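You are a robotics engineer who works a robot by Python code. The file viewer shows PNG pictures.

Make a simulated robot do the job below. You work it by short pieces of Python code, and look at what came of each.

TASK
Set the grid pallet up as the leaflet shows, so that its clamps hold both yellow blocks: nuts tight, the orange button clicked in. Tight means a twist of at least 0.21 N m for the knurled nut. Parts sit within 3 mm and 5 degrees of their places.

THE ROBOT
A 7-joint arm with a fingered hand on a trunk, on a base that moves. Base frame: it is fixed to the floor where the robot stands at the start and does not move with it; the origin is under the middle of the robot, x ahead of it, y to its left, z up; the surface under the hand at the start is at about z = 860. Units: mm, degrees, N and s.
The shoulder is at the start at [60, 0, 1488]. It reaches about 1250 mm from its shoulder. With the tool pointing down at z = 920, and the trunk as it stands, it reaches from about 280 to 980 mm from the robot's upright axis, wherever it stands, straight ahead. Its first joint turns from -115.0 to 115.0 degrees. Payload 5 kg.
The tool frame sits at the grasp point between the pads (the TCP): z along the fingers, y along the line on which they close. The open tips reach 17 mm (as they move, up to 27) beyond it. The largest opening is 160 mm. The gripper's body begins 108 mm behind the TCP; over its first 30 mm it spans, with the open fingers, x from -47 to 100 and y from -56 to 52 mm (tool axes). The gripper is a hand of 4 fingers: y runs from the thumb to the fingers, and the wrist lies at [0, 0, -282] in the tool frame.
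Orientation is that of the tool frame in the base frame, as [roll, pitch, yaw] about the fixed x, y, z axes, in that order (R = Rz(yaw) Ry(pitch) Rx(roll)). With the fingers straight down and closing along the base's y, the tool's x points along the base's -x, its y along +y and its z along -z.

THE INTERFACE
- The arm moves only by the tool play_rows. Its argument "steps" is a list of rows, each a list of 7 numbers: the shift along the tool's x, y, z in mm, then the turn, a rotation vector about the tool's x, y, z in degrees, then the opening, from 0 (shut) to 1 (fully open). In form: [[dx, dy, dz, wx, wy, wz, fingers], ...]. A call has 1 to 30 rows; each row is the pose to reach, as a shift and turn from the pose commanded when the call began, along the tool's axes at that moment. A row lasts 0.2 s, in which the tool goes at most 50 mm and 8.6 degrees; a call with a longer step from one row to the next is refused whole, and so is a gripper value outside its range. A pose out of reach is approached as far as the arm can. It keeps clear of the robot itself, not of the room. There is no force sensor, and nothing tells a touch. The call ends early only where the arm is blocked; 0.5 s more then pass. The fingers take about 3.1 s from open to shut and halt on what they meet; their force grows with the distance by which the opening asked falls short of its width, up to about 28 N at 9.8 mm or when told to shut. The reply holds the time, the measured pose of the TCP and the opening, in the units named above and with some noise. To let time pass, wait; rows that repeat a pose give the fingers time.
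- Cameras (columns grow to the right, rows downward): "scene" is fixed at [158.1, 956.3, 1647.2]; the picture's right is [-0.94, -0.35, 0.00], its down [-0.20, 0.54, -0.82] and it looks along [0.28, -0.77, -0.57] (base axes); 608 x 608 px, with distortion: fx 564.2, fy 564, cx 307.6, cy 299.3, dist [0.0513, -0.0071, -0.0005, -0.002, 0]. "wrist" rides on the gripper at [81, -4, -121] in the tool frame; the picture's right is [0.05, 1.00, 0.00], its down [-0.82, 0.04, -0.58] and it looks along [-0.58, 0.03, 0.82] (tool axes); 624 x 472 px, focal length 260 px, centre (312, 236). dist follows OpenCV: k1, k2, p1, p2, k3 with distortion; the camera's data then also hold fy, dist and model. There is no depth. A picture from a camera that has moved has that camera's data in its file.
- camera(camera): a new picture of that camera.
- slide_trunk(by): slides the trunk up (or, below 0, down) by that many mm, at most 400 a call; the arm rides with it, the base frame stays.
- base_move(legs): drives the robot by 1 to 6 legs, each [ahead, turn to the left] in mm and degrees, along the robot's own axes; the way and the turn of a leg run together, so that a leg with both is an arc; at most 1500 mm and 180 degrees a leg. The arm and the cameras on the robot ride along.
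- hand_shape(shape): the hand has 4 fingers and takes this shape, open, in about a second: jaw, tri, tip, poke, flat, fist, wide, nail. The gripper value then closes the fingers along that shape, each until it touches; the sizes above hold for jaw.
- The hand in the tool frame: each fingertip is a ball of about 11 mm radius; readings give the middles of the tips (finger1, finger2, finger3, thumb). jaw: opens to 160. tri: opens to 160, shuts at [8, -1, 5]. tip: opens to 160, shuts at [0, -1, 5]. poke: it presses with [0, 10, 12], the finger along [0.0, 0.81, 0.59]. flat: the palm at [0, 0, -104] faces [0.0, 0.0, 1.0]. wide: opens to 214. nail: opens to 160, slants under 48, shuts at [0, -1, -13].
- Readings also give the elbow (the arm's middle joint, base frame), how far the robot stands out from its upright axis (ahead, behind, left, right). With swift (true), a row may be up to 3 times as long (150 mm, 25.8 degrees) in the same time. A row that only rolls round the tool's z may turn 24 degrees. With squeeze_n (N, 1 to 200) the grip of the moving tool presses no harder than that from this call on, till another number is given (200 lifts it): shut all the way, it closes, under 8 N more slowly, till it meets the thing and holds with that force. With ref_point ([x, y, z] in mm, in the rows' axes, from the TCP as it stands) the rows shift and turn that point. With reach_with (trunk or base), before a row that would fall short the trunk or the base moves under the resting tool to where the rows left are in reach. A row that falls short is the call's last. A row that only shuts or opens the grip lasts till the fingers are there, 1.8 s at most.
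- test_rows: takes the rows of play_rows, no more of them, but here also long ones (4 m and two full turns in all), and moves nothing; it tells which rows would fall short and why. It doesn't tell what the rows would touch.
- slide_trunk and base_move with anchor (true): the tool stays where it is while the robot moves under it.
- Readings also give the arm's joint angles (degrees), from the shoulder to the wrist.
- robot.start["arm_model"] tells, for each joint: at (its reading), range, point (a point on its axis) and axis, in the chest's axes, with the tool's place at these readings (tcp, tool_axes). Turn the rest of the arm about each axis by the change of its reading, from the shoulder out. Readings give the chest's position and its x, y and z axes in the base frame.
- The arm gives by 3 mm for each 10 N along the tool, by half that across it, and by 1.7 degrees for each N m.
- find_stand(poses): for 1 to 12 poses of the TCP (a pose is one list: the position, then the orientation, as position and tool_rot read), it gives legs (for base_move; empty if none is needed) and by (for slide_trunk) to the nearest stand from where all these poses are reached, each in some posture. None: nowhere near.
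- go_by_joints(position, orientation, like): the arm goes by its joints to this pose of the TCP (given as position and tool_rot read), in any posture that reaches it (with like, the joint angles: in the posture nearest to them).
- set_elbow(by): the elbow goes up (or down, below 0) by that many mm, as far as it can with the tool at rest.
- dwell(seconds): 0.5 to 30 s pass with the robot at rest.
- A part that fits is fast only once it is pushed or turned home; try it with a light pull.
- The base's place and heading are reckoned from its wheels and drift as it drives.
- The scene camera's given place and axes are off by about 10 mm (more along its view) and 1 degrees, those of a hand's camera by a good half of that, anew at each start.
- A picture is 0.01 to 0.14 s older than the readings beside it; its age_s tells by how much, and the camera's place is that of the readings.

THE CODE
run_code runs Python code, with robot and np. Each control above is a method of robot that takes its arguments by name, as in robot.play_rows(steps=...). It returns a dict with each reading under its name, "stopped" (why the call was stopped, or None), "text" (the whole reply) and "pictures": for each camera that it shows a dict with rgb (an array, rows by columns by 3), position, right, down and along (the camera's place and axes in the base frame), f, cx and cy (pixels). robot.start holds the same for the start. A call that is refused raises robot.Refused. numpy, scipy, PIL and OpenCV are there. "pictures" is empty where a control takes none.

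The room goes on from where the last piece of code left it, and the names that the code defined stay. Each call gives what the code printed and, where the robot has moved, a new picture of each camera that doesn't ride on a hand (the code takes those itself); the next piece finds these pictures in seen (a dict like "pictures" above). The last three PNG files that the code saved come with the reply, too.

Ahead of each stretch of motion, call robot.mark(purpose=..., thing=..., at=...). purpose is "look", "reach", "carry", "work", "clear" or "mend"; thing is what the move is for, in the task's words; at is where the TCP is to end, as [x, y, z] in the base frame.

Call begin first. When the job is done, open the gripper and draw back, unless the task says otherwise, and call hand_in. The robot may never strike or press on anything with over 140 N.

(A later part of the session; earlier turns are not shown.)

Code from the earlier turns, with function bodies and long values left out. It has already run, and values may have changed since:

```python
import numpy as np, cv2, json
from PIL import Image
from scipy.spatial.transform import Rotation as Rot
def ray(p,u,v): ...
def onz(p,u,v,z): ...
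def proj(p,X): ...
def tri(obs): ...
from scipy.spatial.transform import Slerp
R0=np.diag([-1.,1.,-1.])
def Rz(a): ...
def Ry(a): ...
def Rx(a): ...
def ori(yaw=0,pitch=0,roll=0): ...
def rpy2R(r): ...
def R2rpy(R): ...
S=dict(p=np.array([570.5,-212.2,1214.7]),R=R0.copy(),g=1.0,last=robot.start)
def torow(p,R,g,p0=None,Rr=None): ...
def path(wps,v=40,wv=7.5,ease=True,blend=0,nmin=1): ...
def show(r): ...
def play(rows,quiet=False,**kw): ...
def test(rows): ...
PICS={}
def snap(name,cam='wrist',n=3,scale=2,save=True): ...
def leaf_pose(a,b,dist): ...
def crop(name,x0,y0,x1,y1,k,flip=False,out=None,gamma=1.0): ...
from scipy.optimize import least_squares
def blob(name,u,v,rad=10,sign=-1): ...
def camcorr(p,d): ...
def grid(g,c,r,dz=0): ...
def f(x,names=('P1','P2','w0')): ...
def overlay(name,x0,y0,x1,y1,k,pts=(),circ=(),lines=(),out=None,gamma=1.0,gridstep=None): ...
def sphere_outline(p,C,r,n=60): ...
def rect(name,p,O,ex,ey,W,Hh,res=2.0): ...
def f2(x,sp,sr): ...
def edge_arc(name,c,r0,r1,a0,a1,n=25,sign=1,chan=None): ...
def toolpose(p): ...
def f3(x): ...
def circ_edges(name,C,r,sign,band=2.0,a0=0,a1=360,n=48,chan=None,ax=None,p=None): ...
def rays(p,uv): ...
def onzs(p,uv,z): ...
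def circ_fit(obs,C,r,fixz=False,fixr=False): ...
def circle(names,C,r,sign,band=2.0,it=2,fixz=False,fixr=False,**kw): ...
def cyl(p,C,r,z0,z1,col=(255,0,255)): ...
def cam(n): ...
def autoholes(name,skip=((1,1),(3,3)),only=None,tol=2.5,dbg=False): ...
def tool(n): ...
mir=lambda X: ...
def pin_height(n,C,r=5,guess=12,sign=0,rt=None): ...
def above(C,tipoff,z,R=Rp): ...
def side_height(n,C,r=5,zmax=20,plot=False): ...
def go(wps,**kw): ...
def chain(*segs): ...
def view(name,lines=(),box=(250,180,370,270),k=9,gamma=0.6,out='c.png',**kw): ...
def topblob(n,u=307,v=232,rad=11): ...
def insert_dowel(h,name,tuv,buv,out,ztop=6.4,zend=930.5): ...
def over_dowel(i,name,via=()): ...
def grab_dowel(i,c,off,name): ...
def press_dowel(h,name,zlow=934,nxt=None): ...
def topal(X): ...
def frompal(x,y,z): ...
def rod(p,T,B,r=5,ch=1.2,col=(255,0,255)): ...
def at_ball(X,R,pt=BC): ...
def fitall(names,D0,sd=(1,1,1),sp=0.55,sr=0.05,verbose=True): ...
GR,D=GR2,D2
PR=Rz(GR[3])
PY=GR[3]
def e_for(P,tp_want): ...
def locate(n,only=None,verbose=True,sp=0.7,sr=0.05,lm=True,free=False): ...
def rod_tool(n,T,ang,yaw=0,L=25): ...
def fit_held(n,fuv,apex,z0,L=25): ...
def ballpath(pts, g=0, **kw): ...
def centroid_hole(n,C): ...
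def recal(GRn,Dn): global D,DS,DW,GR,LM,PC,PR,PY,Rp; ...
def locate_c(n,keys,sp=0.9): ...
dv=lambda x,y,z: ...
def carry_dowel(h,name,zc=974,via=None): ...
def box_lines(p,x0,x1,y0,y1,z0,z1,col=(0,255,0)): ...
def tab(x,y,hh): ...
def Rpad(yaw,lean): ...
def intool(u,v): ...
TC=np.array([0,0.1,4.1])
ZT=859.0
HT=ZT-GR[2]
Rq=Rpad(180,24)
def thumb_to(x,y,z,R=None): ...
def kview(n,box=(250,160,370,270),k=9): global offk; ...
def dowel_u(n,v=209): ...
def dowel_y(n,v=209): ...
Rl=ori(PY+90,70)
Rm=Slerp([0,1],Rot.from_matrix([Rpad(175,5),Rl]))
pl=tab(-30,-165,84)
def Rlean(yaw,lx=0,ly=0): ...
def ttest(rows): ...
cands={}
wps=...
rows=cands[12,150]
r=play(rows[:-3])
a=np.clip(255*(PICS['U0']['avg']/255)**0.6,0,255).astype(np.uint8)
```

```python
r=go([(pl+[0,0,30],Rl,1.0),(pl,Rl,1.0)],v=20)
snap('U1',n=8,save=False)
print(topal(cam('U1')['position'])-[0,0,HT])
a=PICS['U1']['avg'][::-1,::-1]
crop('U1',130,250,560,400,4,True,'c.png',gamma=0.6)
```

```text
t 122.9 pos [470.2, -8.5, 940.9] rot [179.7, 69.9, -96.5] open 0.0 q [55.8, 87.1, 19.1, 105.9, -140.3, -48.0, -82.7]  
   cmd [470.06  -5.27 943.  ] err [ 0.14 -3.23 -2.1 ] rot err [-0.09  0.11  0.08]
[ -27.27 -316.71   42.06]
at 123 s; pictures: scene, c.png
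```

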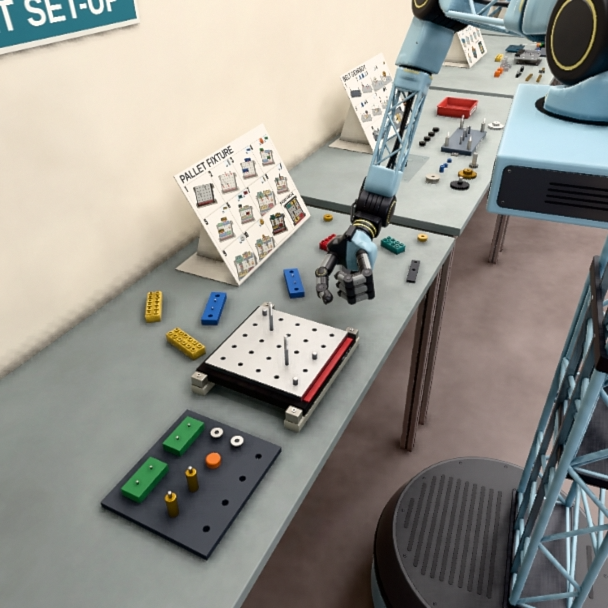

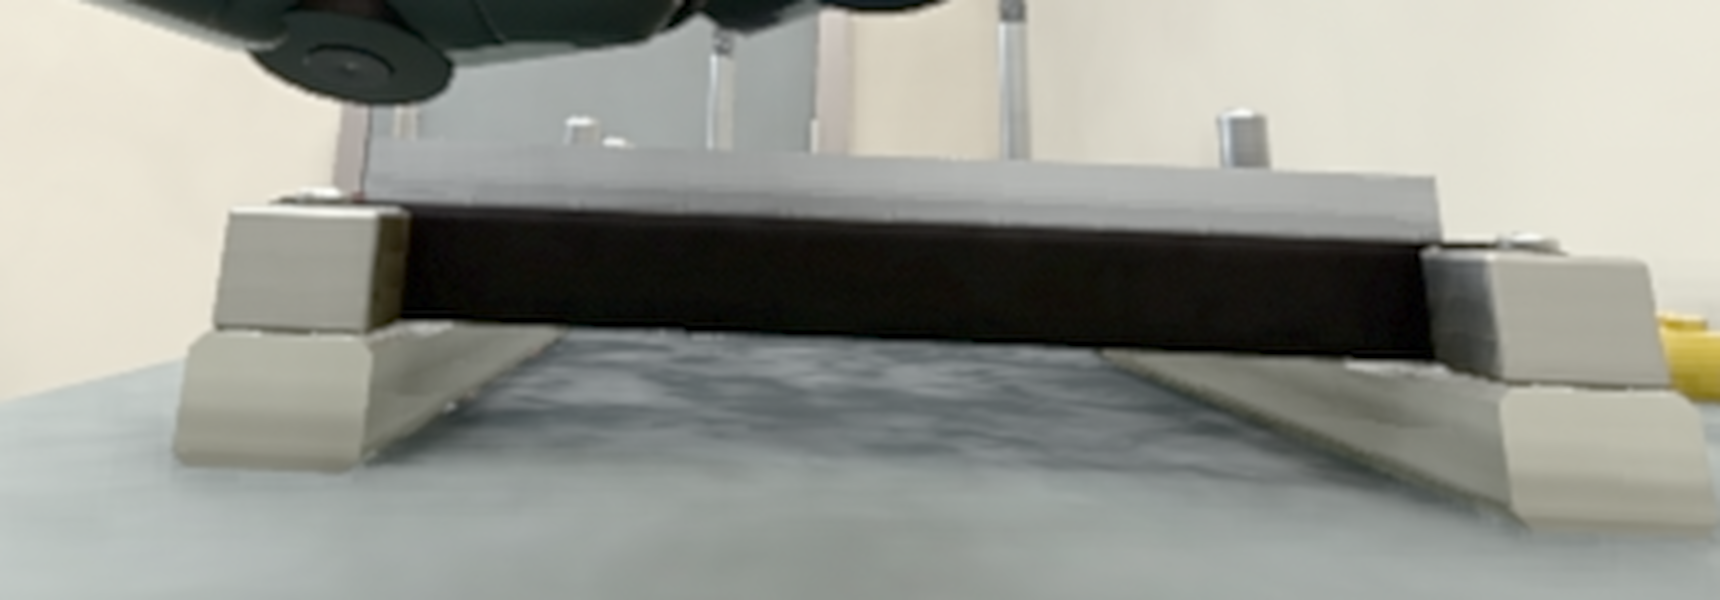

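```python
p=cam('U1')
un=lambda X,Y:(624-(130+X/4),472-(250+Y/4))
for X_,Y_ in[(565,328),(800,338),(1100,349),(365,468),(1530,530)]: print(topal(onz(p,*un(X_,Y_),ZT)))
o,d=ray(p,*un(800,338));o=topal(o);d=PR.T@d;print('edge',o+d*(-120-o[1])/d[1]-[0,0,HT])
r=play([(pl+[0,0,-5],Rl,1.0),(pl+[0,0,-10],Rl,1.0)])
snap('U2',n=8,save=False);print(topal(cam('U2')['position'])-[0,0,HT])
crop('U2',210,290,470,380,7,True,'c.png',gamma=0.6)
```

```text
[-97.01  93.55 -54.72]
[ -9.36  92.46 -54.72]
[101.83  97.07 -54.72]
[ -90.32 -130.61  -54.72]
[  93.44 -135.8   -54.72]
edge [ -18.66 -120.     21.84]
t 123.6 pos [469.0, -5.7, 931.5] rot [179.6, 69.9, -96.6] open 0.0 q [55.5, 88.2, 18.9, 104.8, -140.2, -48.1, -82.9]  
   cmd [470.06  -5.27 933.  ] err [-1.06 -0.43 -1.5 ] rot err [-0.08  0.15  0.07]
[ -26.87 -314.76   31.95]
at 124 s; pictures: scene, c.png
```

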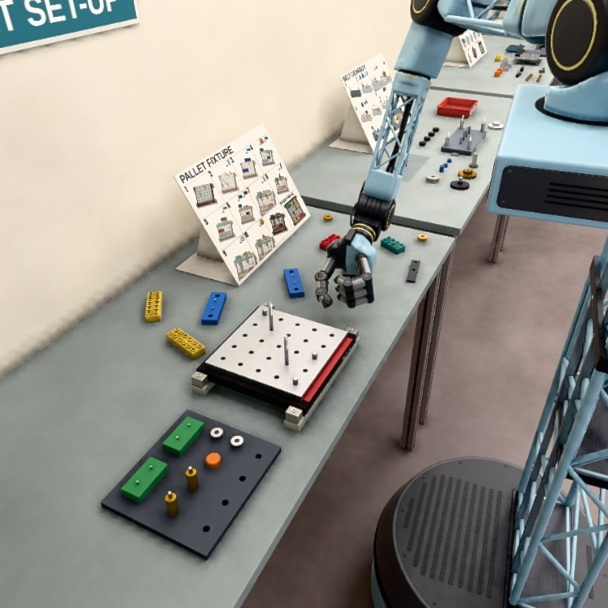

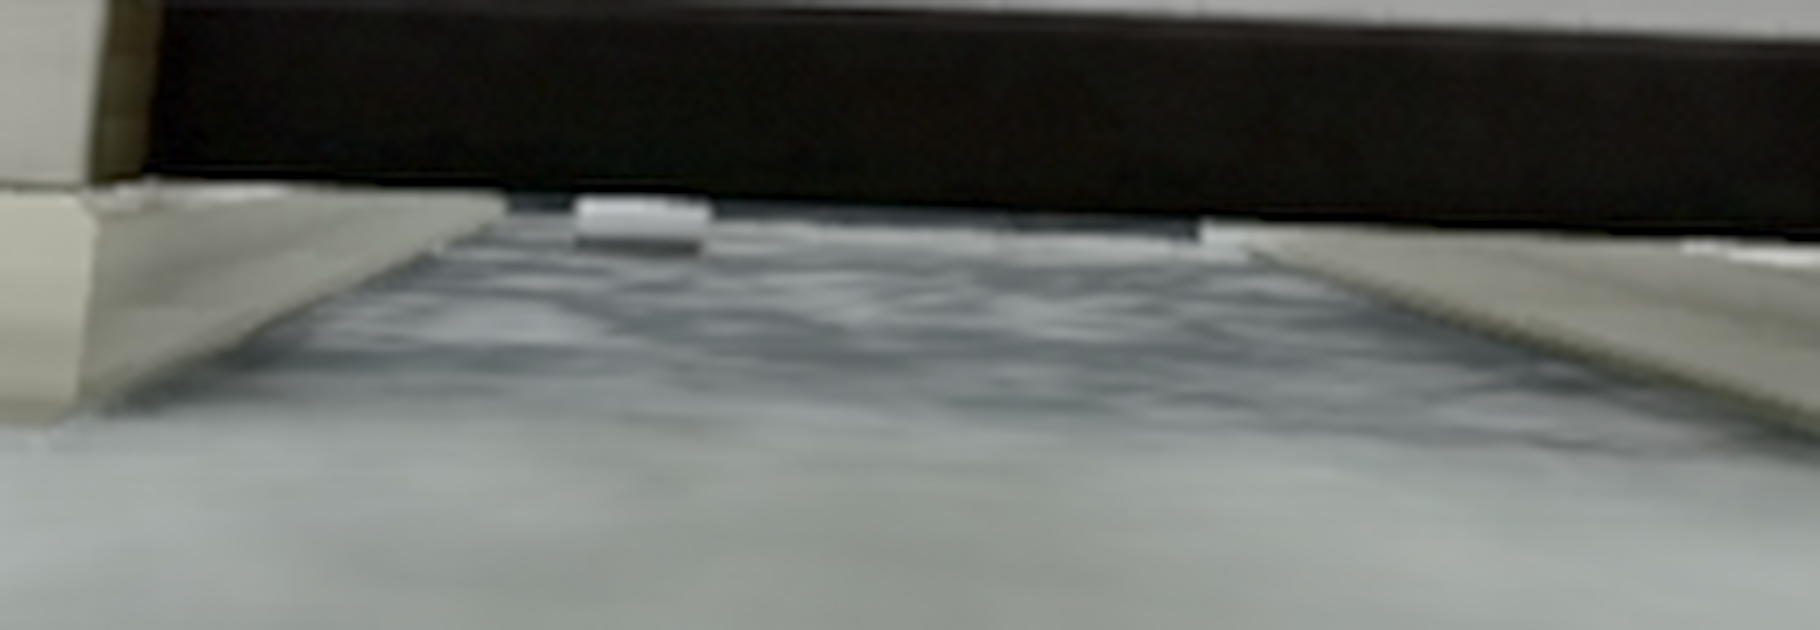

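```python
crop('U2',130,250,560,400,4,True,'c.png',gamma=0.7)
crop('U2',270,308,330,338,24,True,'c0.png',gamma=0.8)
snap('sZ',cam='scene',n=24,save=False);overlay('sZ',245,385,300,425,18,out='c1.png',gamma=0.45,gridstep=10)
```

```text
at 124 s; pictures: c.png, c0.png, c1.png
```

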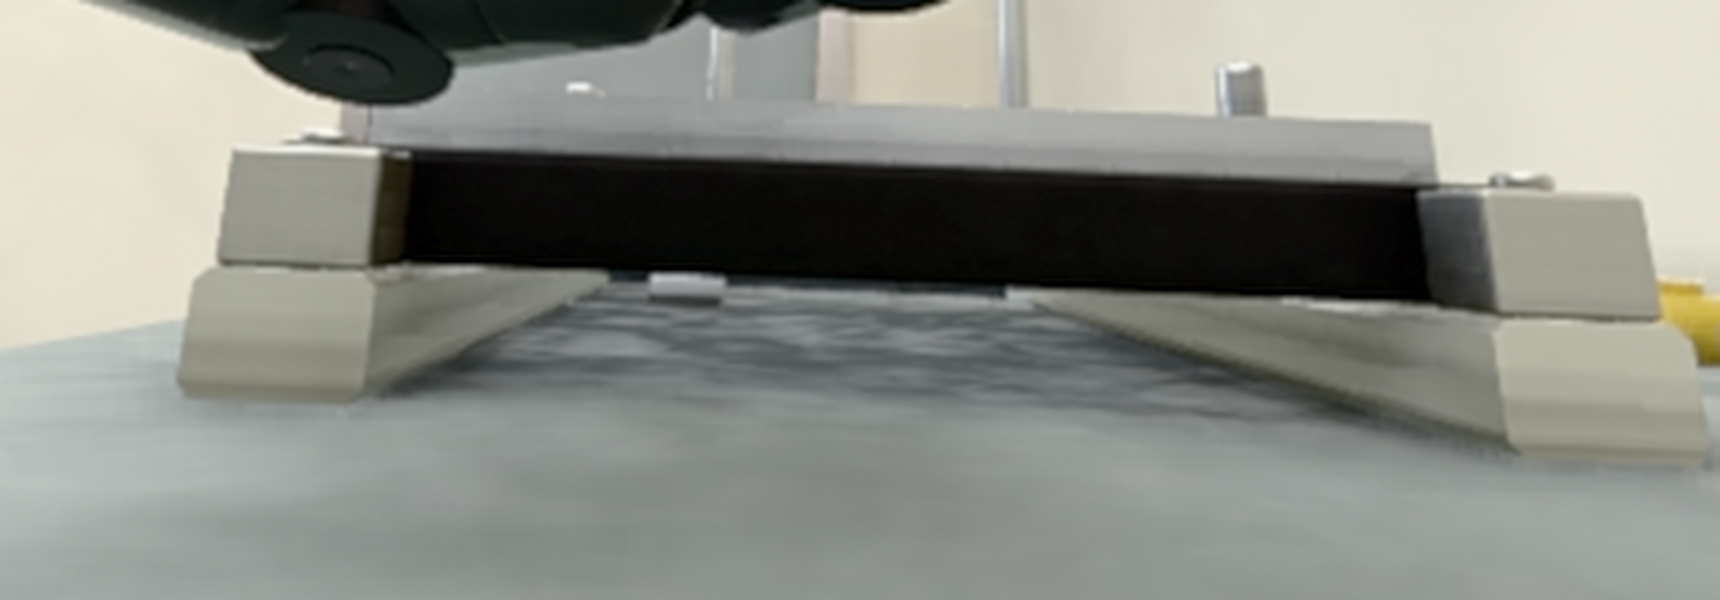

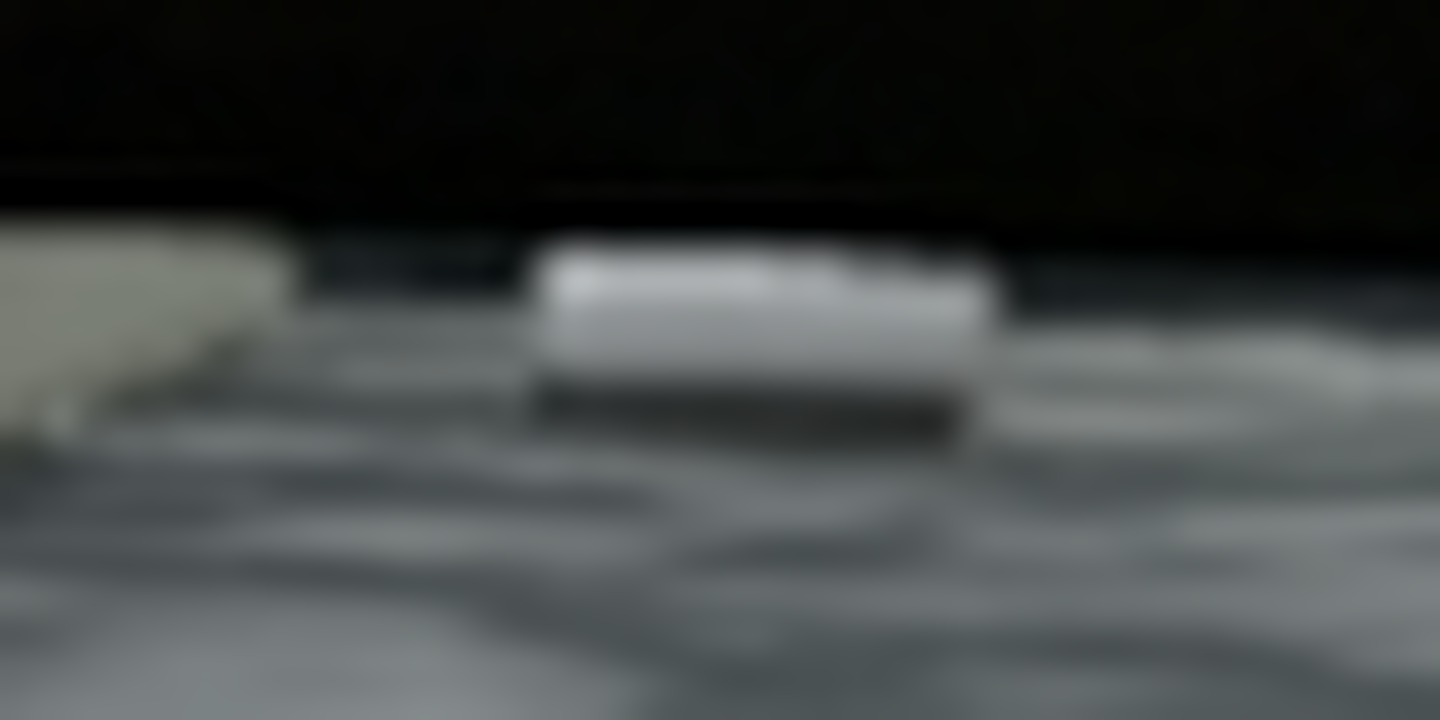

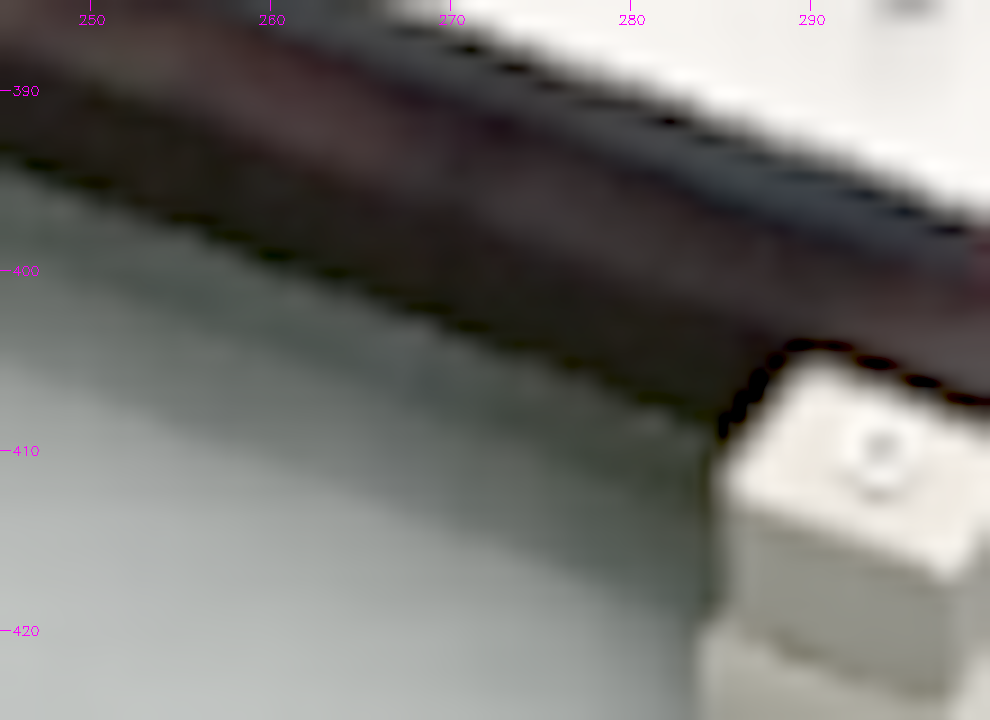

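```python
un=lambda X,Y:(624-(130+X/4),472-(250+Y/4))
feats={'U2':[((107,-107.3,0),(1432,124)),((80,-80,14),(1240,64)),((-80,0,14),(580,86)),((40,-40,0),(1012,108))],
       'U1':[((107,-107.3,0),(1436,178)),((80,-80,14),(1242,112)),((-80,0,14),(581,118)),((-107,-107.3,0),(370,139))]}
for n,fs in feats.items():
    P=PICS[n];X=np.array([frompal(*a) for a,_ in fs]);U=np.array([un(*b) for _,b in fs])
    W=np.ones((len(fs),2));
    if n=='U2': W[3,1]=0
    o=least_squares(lambda e:np.r_[((proj(camcorr(P,D+e),X)-U)*W).ravel()/0.4,e[:3]/1.5,e[3:]/0.1],np.zeros(6));P['e']=o.x
    print(n,o.x,o.fun[:-6]*.4,topal(cam(n)['position']))
def ony(p,uv,y):
    o,d=ray(p,*uv);o=topal(o);d=PR.T@d;return o+d*(y-o[1])/d[1]
p=cam('U2')
for nm,XY,y in[('frame low',(405,262),-120),('frame low',(1435,302),-120),('rail bottom',(185,397),-141),('rail bottom',(362,401),-141),('rail bottom',(1518,455),-141),('rail top',(365,268),-141),('tray bottom',(800,287),189.5),('rail far end',(608,286),141)]:
    print(nm,ony(p,un(*XY),y))
u24=lambda X,Y:(624-(270+X/24),472-(308+Y/24))
for y in(20,40,60,80,100):
    a,b,c_,d_=[ony(p,u24(*q),y) for q in((538,310),(988,325),(760,452),(760,245))]
    print(y,'ends',a[0].round(1),b[0].round(1),'len',(b[0]-a[0]).round(1),'bottom',c_[2].round(1),'top',d_[2].round(1))
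crop('U1',270,318,330,348,24,True,'c0.png',gamma=0.8)
```

```text
U2 [-0.16 -0.12 -1.68  0.02 -0.04 -0.02] [-1.67  0.41  2.27 -0.57 -0.58  0.12  0.08 -0.  ] [ -26.66 -316.34  -23.32]
U1 [ 0.9   0.8  -3.11  0.08 -0.07 -0.06] [-1.39  0.41  1.97 -0.33 -1.35 -0.6   0.62  0.32] [ -28.1  -319.94  -12.75]
frame low [ -89.8  -120.    -33.32]
frame low [  94.03 -120.    -32.99]
rail bottom [-115.72 -141.    -53.99]
rail bottom [ -87.41 -141.    -53.4 ]
rail bottom [  90.59 -141.    -53.65]
rail top [ -89.49 -141.    -33.43]
tray bottom [ -4.1  189.5  -53.02]
rail far end [-86.77 141.   -52.92]
20 ends -58.0 -34.8 len 23.2 bottom -50.4 top -40.3
40 ends -59.9 -35.3 len 24.6 bottom -52.0 top -41.3
60 ends -61.7 -35.8 len 25.9 bottom -53.6 top -42.3
80 ends -63.6 -36.3 len 27.3 bottom -55.2 top -43.3
100 ends -65.5 -36.8 len 28.7 bottom -56.8 top -44.3
at 124 s; pictures: c0.png
```

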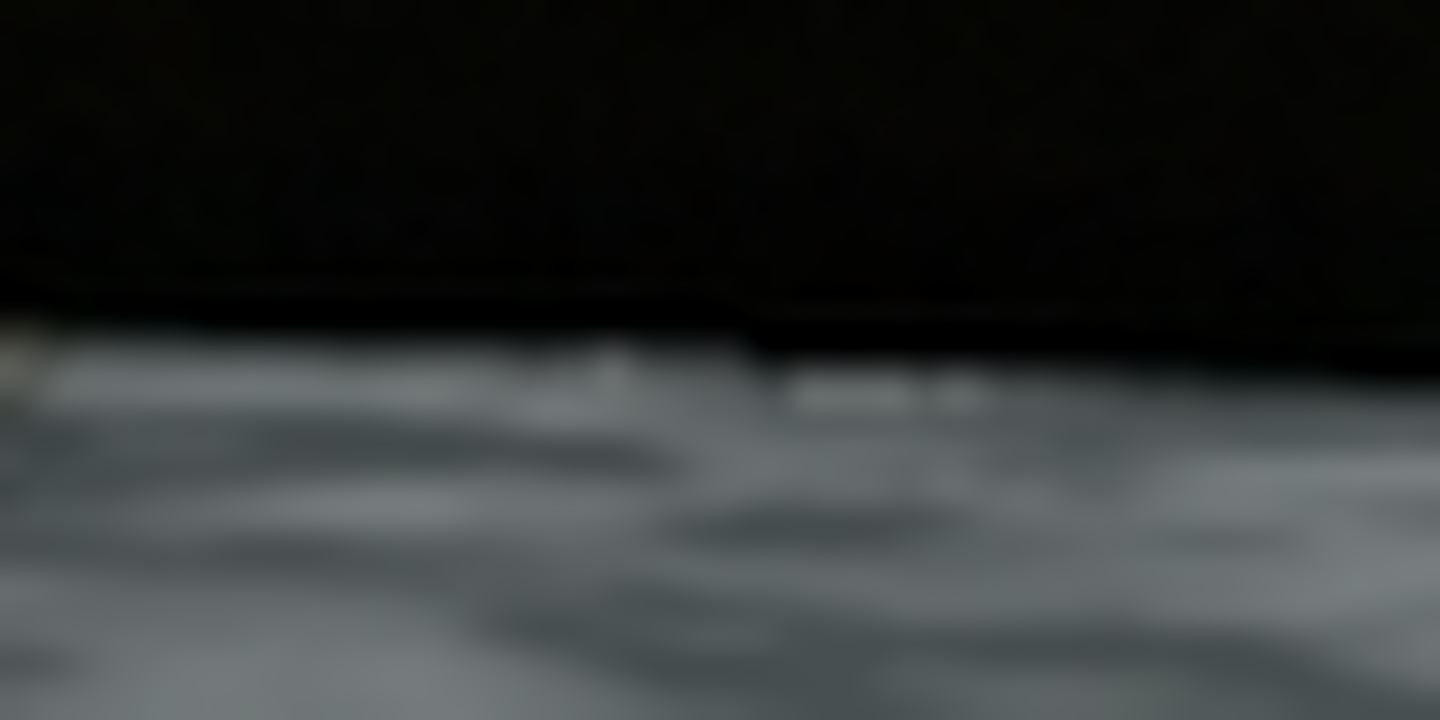

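```python
ZT=GR[2]-53.6;HT=ZT-GR[2]
q=S['p']+dv(62,0,0)
robot.mark(purpose='look',thing='dowel',at=q.tolist())
r=go([(q,Rl,1.0)],v=25)
snap('U3',n=10,save=False)
crop('U3',100,250,530,400,4,True,'c.png',gamma=0.7)
p=cam('U3');uv=proj(p,frompal(-48,62,-48.6))[0];print(uv,624-uv[0],472-uv[1])
x0,y0=int(624-uv[0])-30,int(472-uv[1])-15;print(x0,y0)
crop('U3',x0,y0,x0+60,y0+30,24,True,'c0.png',gamma=0.8)
```

```text
t 124.9 pos [531.3, -12.5, 934.5] rot [179.5, 69.9, -96.7] open 0.0 q [51.6, 88.4, 20.3, 98.0, -140.0, -51.7, -77.5]  
   cmd [531.68 -12.06 933.  ] err [-0.38 -0.44  1.5 ] rot err [-0.08  0.18  0.06]
[364.51 150.36] 259.4936550782751 321.6369554967936
229 306
at 125 s; pictures: scene, c.png, c0.png
```

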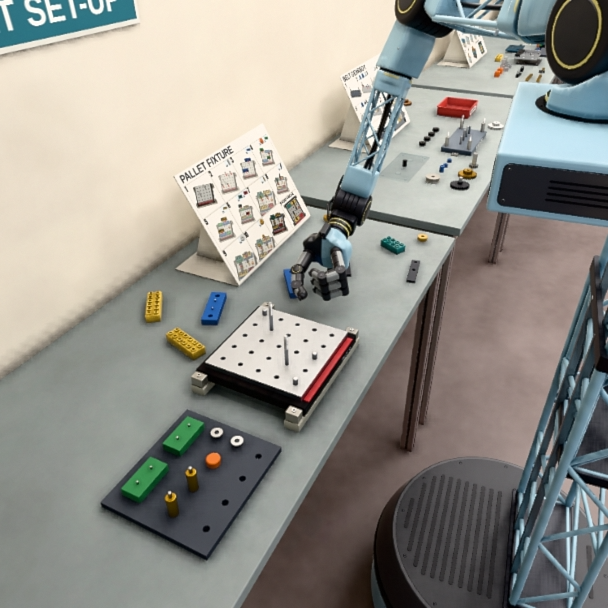

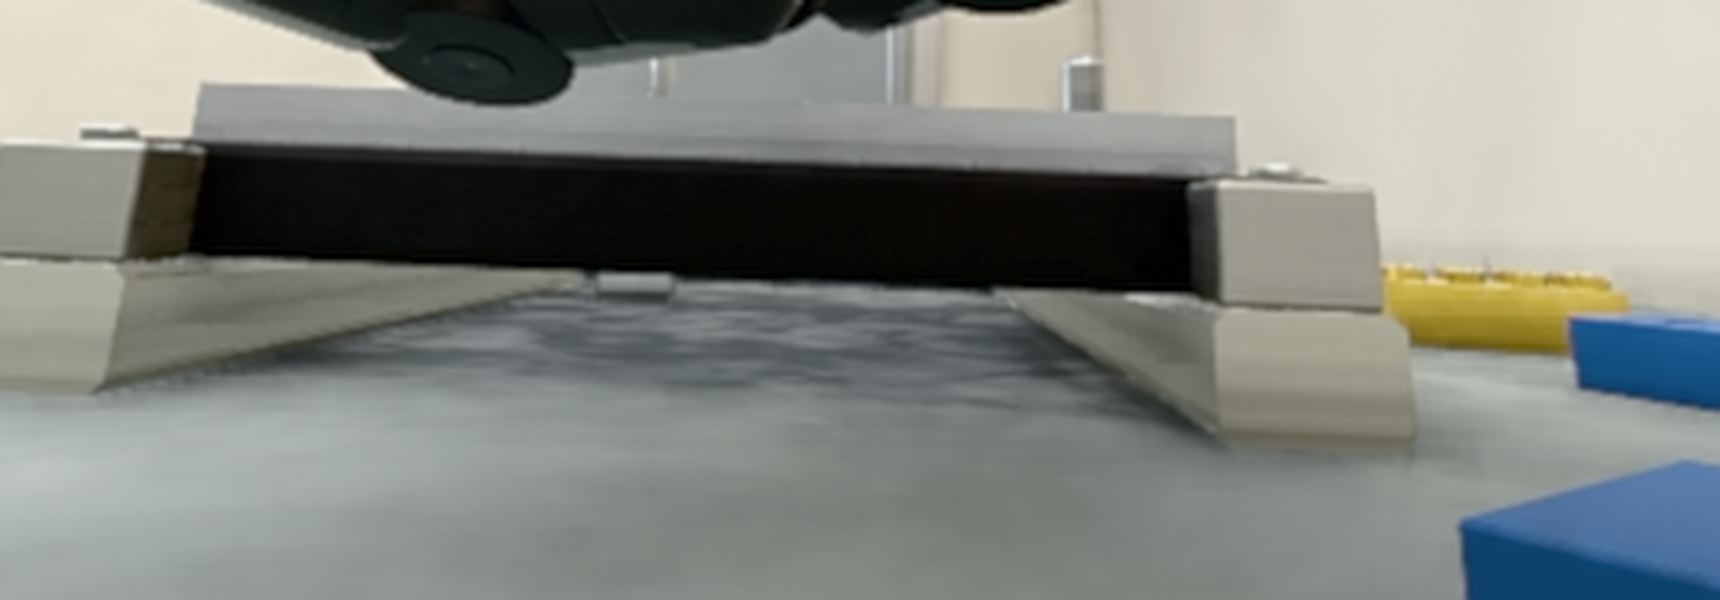

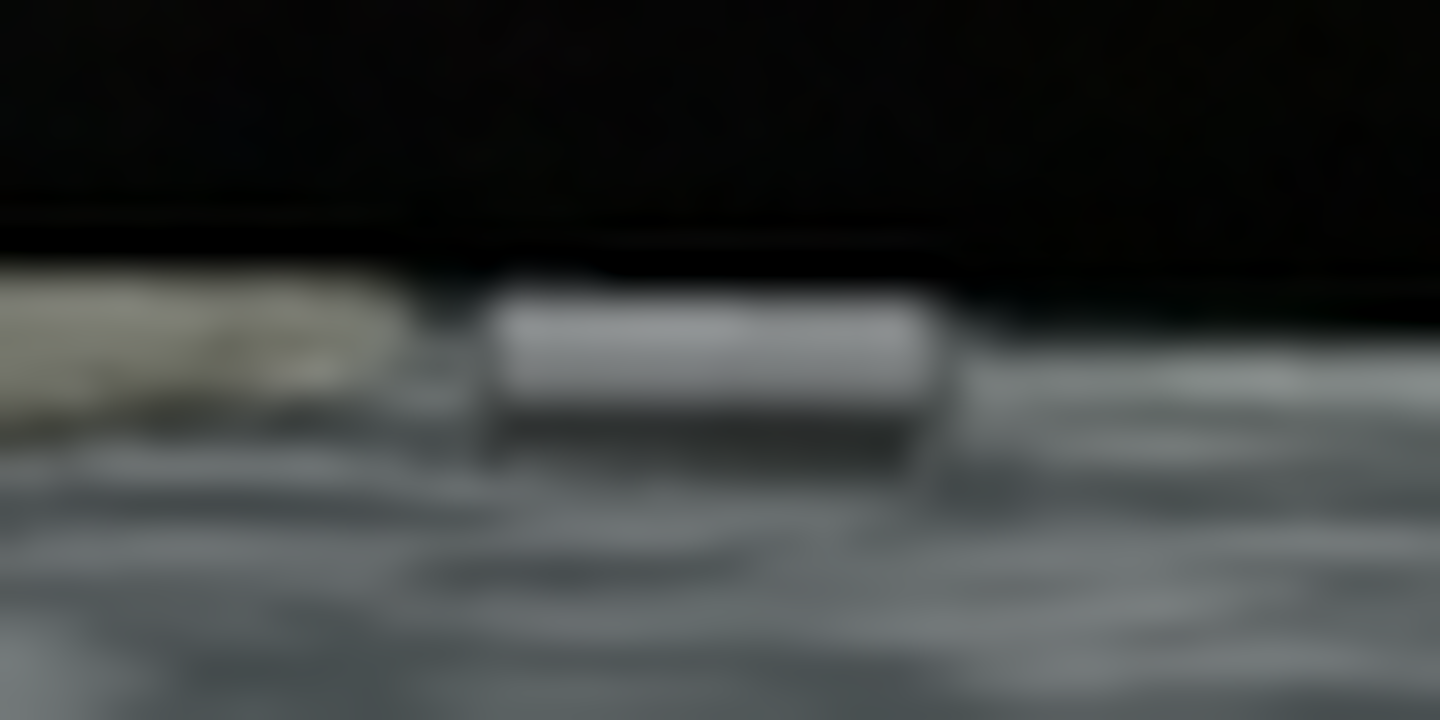

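```python
import inspect
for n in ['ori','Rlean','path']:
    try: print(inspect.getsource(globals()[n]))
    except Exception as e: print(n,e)
snap('sA',cam='scene',n=6,scale=3)
crop('U3',100,250,420,380,5,flip=True,out='u3.png',gamma=0.7)
crop('U2',130,250,450,380,5,flip=True,out='u2.png',gamma=0.7)
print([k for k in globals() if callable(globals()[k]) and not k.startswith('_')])
```

```text
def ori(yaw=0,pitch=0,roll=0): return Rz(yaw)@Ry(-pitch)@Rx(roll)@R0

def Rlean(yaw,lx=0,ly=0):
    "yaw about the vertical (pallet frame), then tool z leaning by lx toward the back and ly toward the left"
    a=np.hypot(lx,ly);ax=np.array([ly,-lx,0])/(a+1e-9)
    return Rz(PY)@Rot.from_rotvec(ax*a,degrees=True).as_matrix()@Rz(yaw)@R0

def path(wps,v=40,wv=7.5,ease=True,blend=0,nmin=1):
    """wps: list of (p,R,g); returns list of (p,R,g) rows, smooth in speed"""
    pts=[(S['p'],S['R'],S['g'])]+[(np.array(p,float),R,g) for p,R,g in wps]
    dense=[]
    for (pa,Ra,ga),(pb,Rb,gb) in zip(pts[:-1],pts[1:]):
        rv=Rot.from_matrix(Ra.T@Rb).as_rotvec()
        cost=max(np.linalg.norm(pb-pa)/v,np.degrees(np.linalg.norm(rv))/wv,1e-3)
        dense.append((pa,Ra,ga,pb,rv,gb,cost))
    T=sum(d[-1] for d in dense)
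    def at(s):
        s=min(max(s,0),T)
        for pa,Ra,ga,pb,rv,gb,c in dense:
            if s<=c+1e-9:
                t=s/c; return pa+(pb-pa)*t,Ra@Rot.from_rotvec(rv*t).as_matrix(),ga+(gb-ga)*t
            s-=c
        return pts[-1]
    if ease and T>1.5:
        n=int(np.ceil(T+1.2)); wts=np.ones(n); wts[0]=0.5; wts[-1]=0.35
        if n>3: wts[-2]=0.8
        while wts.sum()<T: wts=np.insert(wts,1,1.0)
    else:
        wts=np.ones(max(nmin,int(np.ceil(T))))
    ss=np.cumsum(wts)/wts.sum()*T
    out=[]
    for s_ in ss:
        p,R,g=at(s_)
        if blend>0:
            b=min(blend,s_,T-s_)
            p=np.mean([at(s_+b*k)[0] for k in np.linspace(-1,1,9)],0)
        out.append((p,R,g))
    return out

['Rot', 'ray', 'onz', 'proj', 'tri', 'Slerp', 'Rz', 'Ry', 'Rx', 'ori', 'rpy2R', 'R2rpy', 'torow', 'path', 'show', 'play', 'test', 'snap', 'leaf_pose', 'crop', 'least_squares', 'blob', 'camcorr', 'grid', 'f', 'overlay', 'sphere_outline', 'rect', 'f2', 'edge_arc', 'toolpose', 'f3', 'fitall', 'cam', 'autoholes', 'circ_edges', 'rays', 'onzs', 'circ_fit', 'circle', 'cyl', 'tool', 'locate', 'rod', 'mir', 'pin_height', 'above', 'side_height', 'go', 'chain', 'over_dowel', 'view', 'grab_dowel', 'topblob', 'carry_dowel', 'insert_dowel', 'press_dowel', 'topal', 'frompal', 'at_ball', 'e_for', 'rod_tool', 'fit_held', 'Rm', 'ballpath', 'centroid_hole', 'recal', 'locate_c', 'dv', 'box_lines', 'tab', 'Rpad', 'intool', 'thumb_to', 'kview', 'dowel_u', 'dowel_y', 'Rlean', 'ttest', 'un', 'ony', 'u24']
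at 125 s; pictures: sA.png, u3.png, u2.png
```

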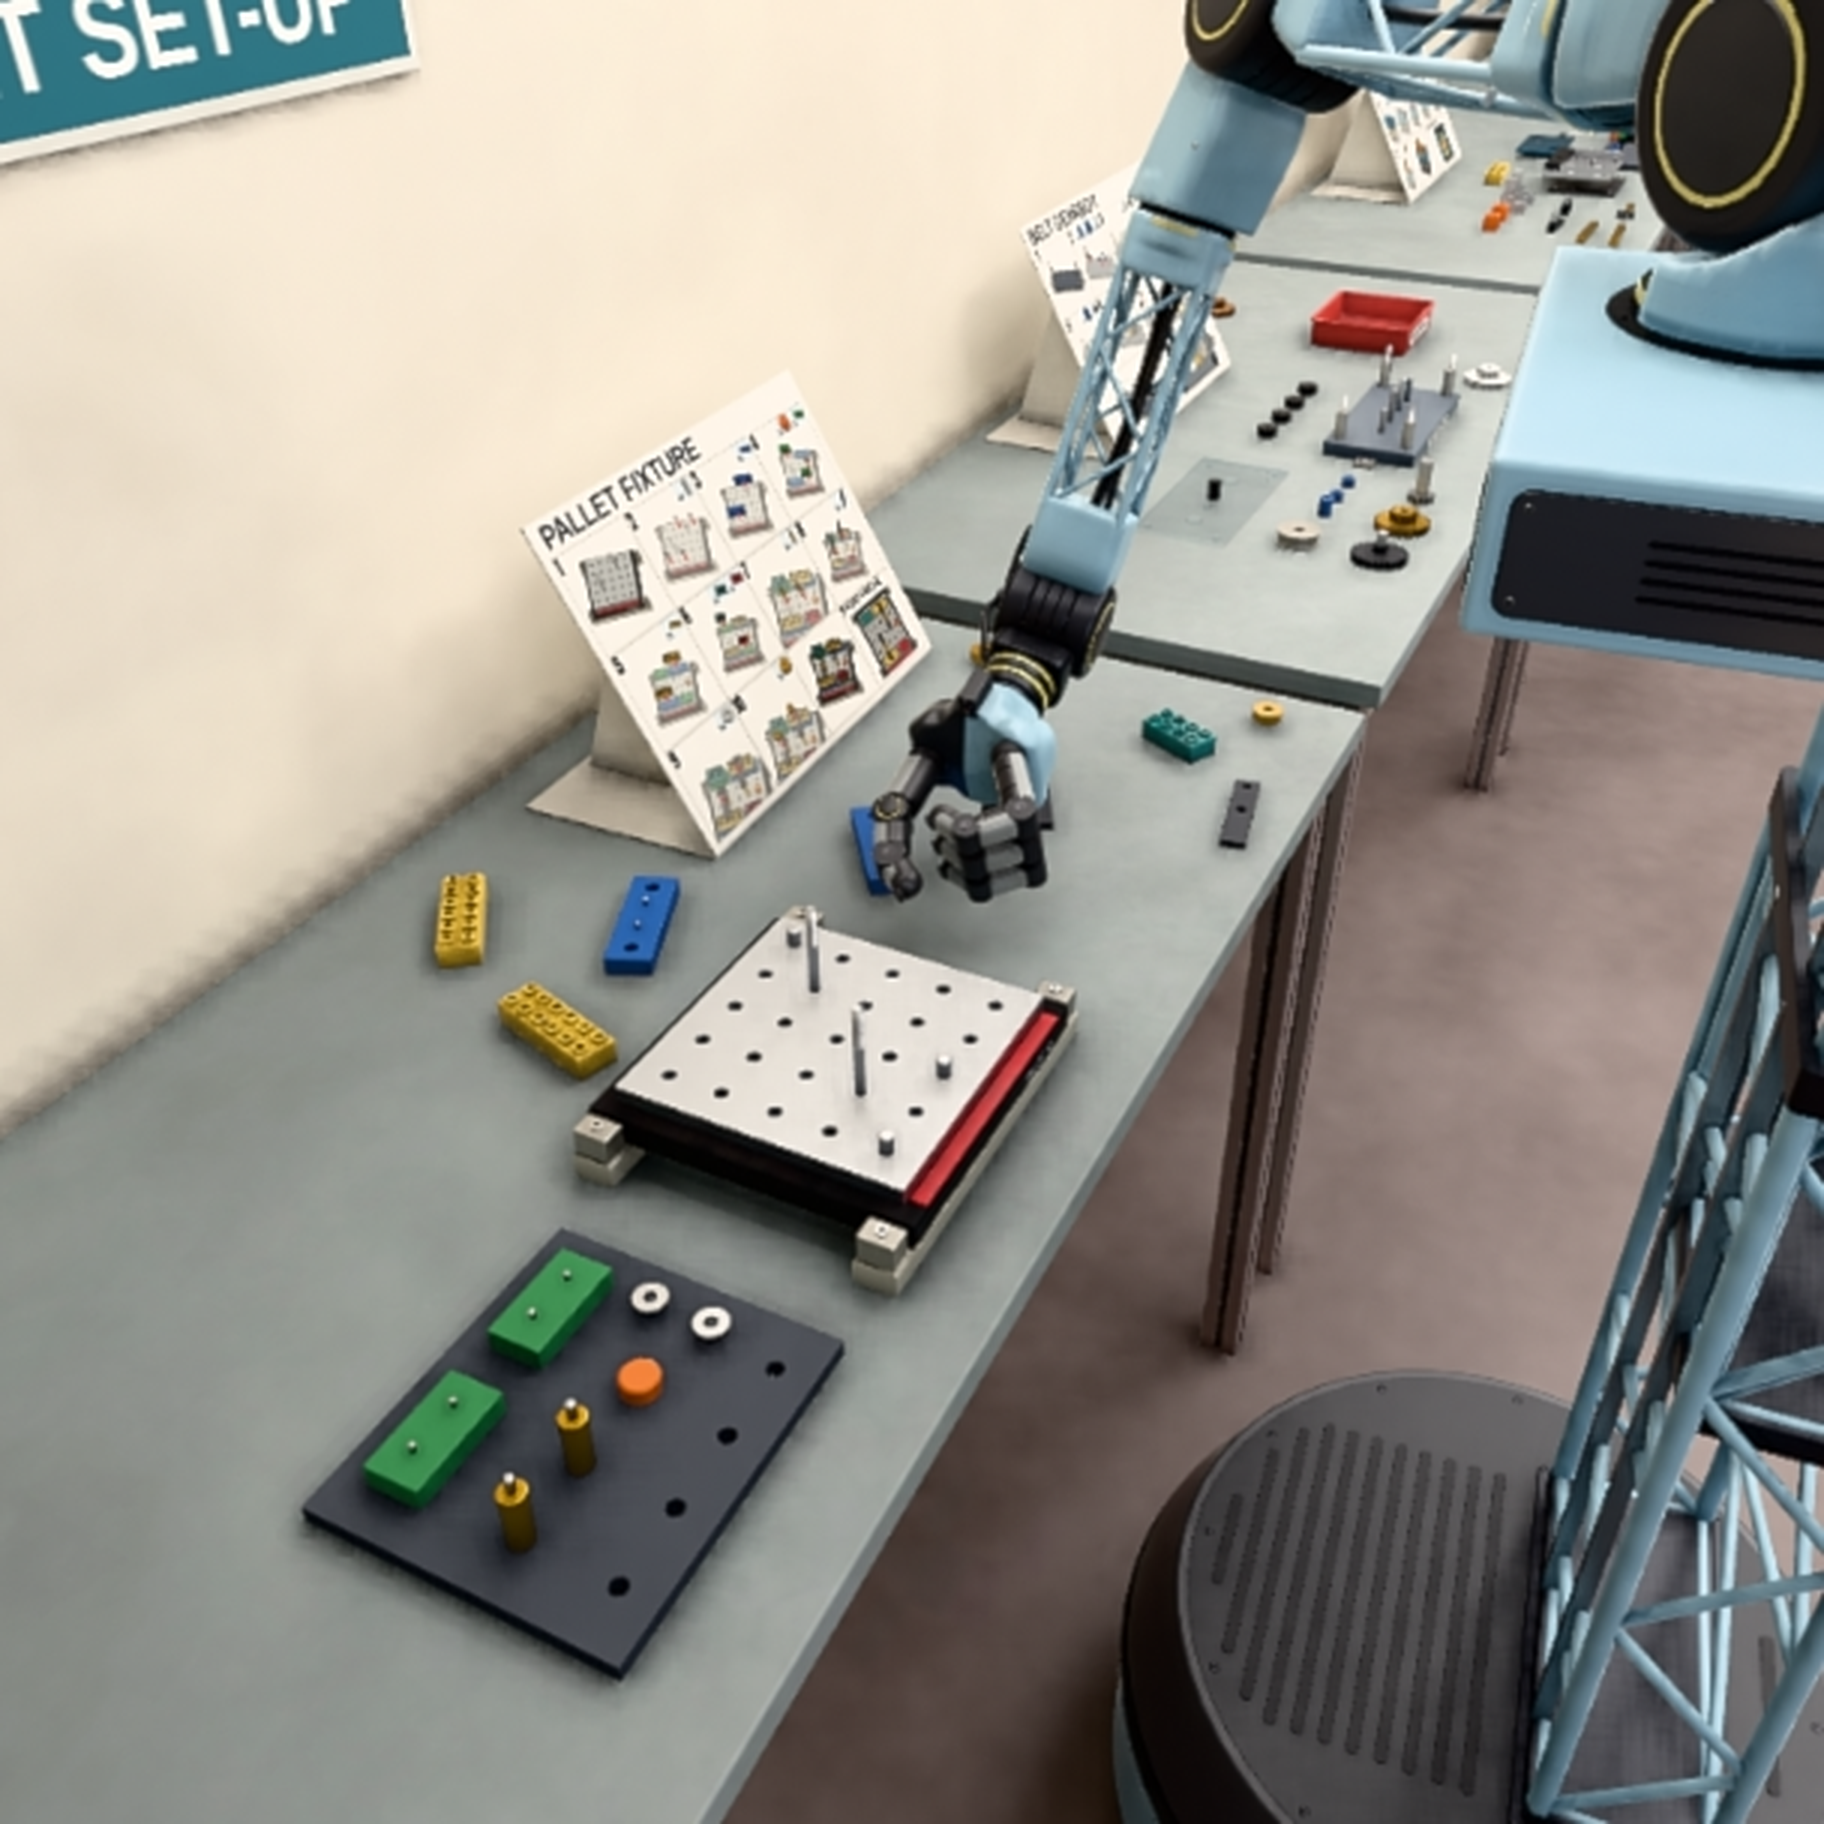

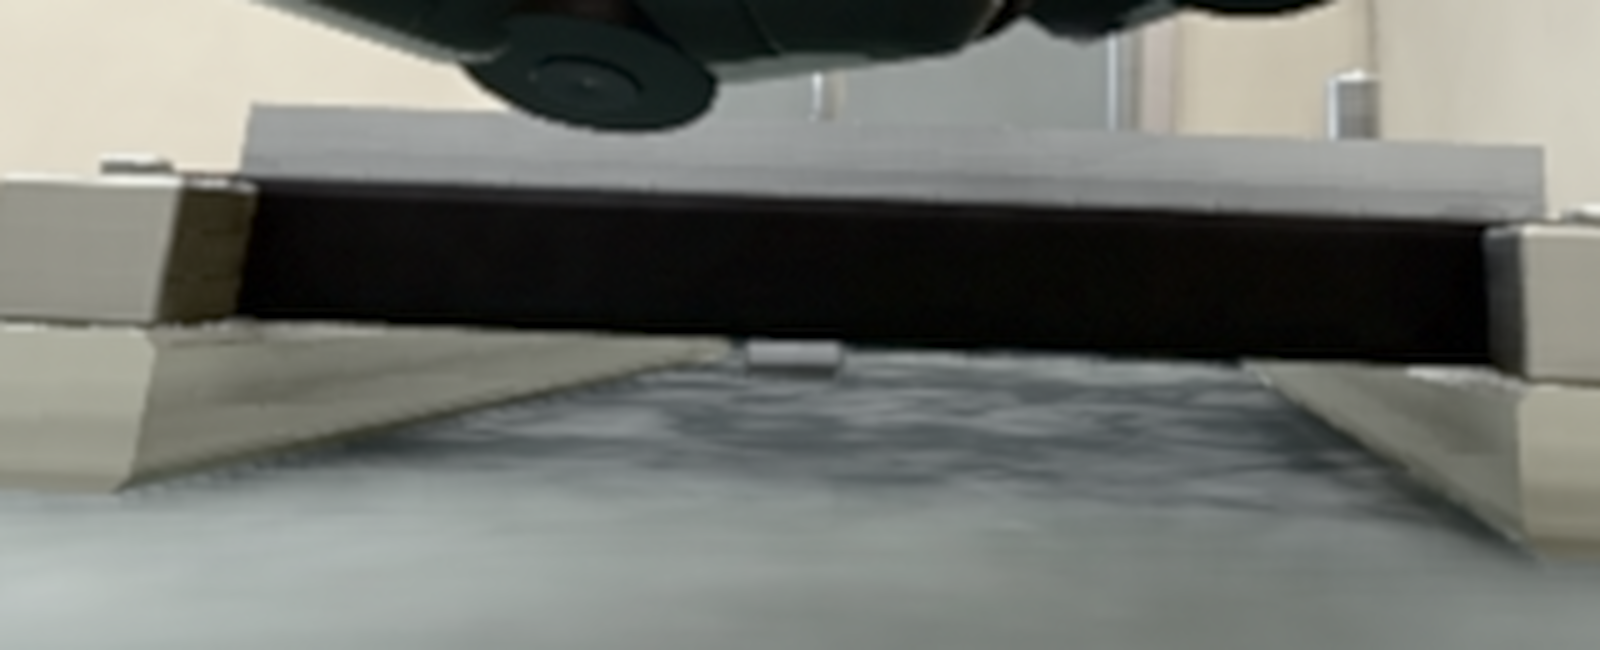

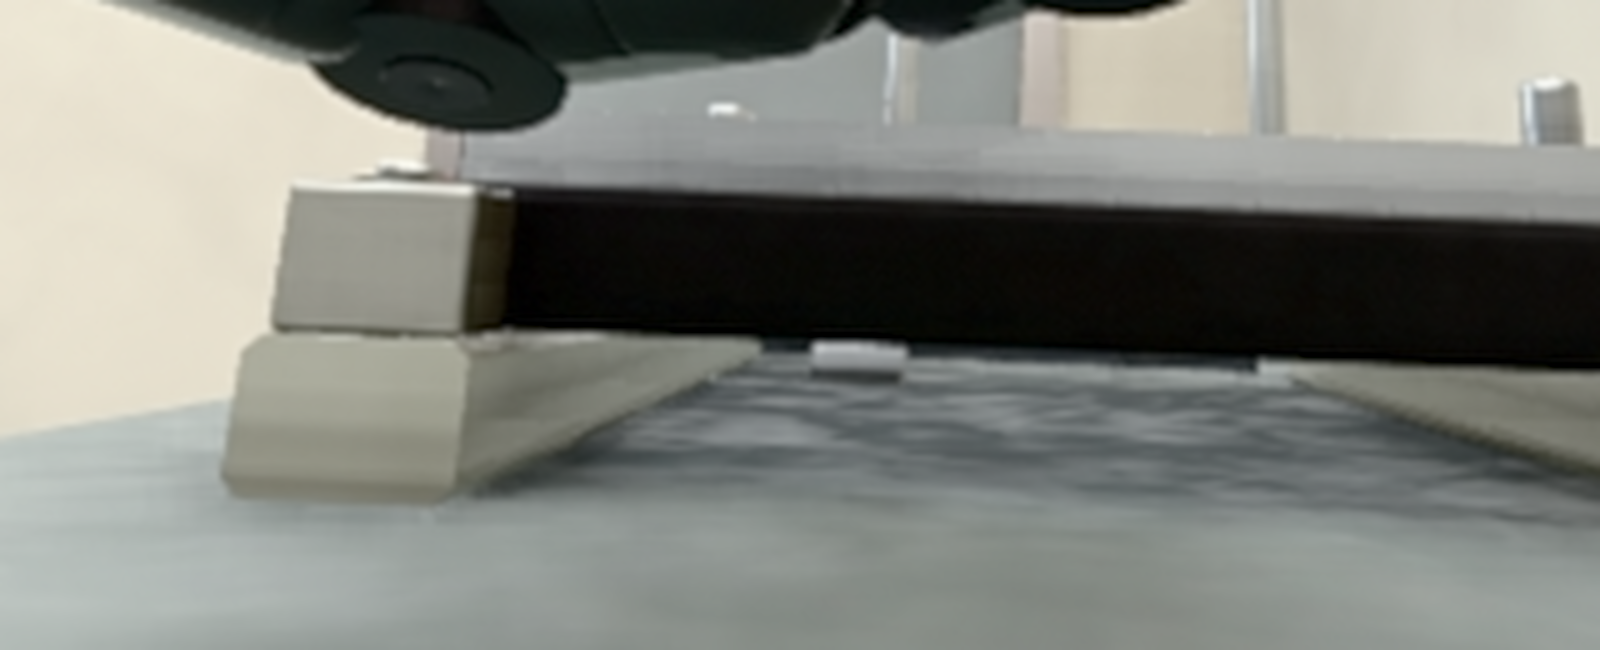

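```python
def fl(x0,y0,k,X,Y): return (624-(x0+X/k),472-(y0+Y/k))
for n in ['U2','U3']:
    p=cam(n);print(n,topal(p['position']),PICS[n].get('e'))
    L=[]
    for c_,r_ in[(1,1),(3,3)]:
        for s_ in(-4,4): L.append(proj(p,[grid(GR,c_,r_,0)+dv(s_,0,0),grid(GR,c_,r_,65)+dv(s_,0,0)]))
    for c_,r_ in[(4,4),(0,0),(2,0)]:
        for s_ in(-5,5): L.append(proj(p,[grid(GR,c_,r_,0)+dv(s_,0,0),grid(GR,c_,r_,14)+dv(s_,0,0)]))
    L.append(proj(p,[frompal(-107,-107,-12),frompal(-107,-107,0),frompal(107,-107,0),frompal(107,-107,-12)]))
    L.append(proj(p,[frompal(-120,-120,-33),frompal(120,-120,-33)]))
    for s_ in(-88,88): L.append(proj(p,[tab(s_,-141,0),tab(s_,141,0),tab(s_,141,20)]))
    L.append(proj(p,[tab(-61,60,0),tab(-36,60,0),tab(-36,60,10),tab(-61,60,10),tab(-61,60,0)]))
    a=overlay(n,150,110,500,230,5,lines=L,gamma=0.7,out='t.png')
    Image.fromarray(a[::-1,::-1]).save(n+'f.png')
crop('s0',300,200,480,330,9,out='s0c.png')
```

```text
U2 [ -26.66 -316.34  -23.32] [-0.16 -0.12 -1.68  0.02 -0.04 -0.02]
U3 [  34.5  -314.64  -22.66] None
at 125 s; pictures: t.png, U3f.png, s0c.png
```

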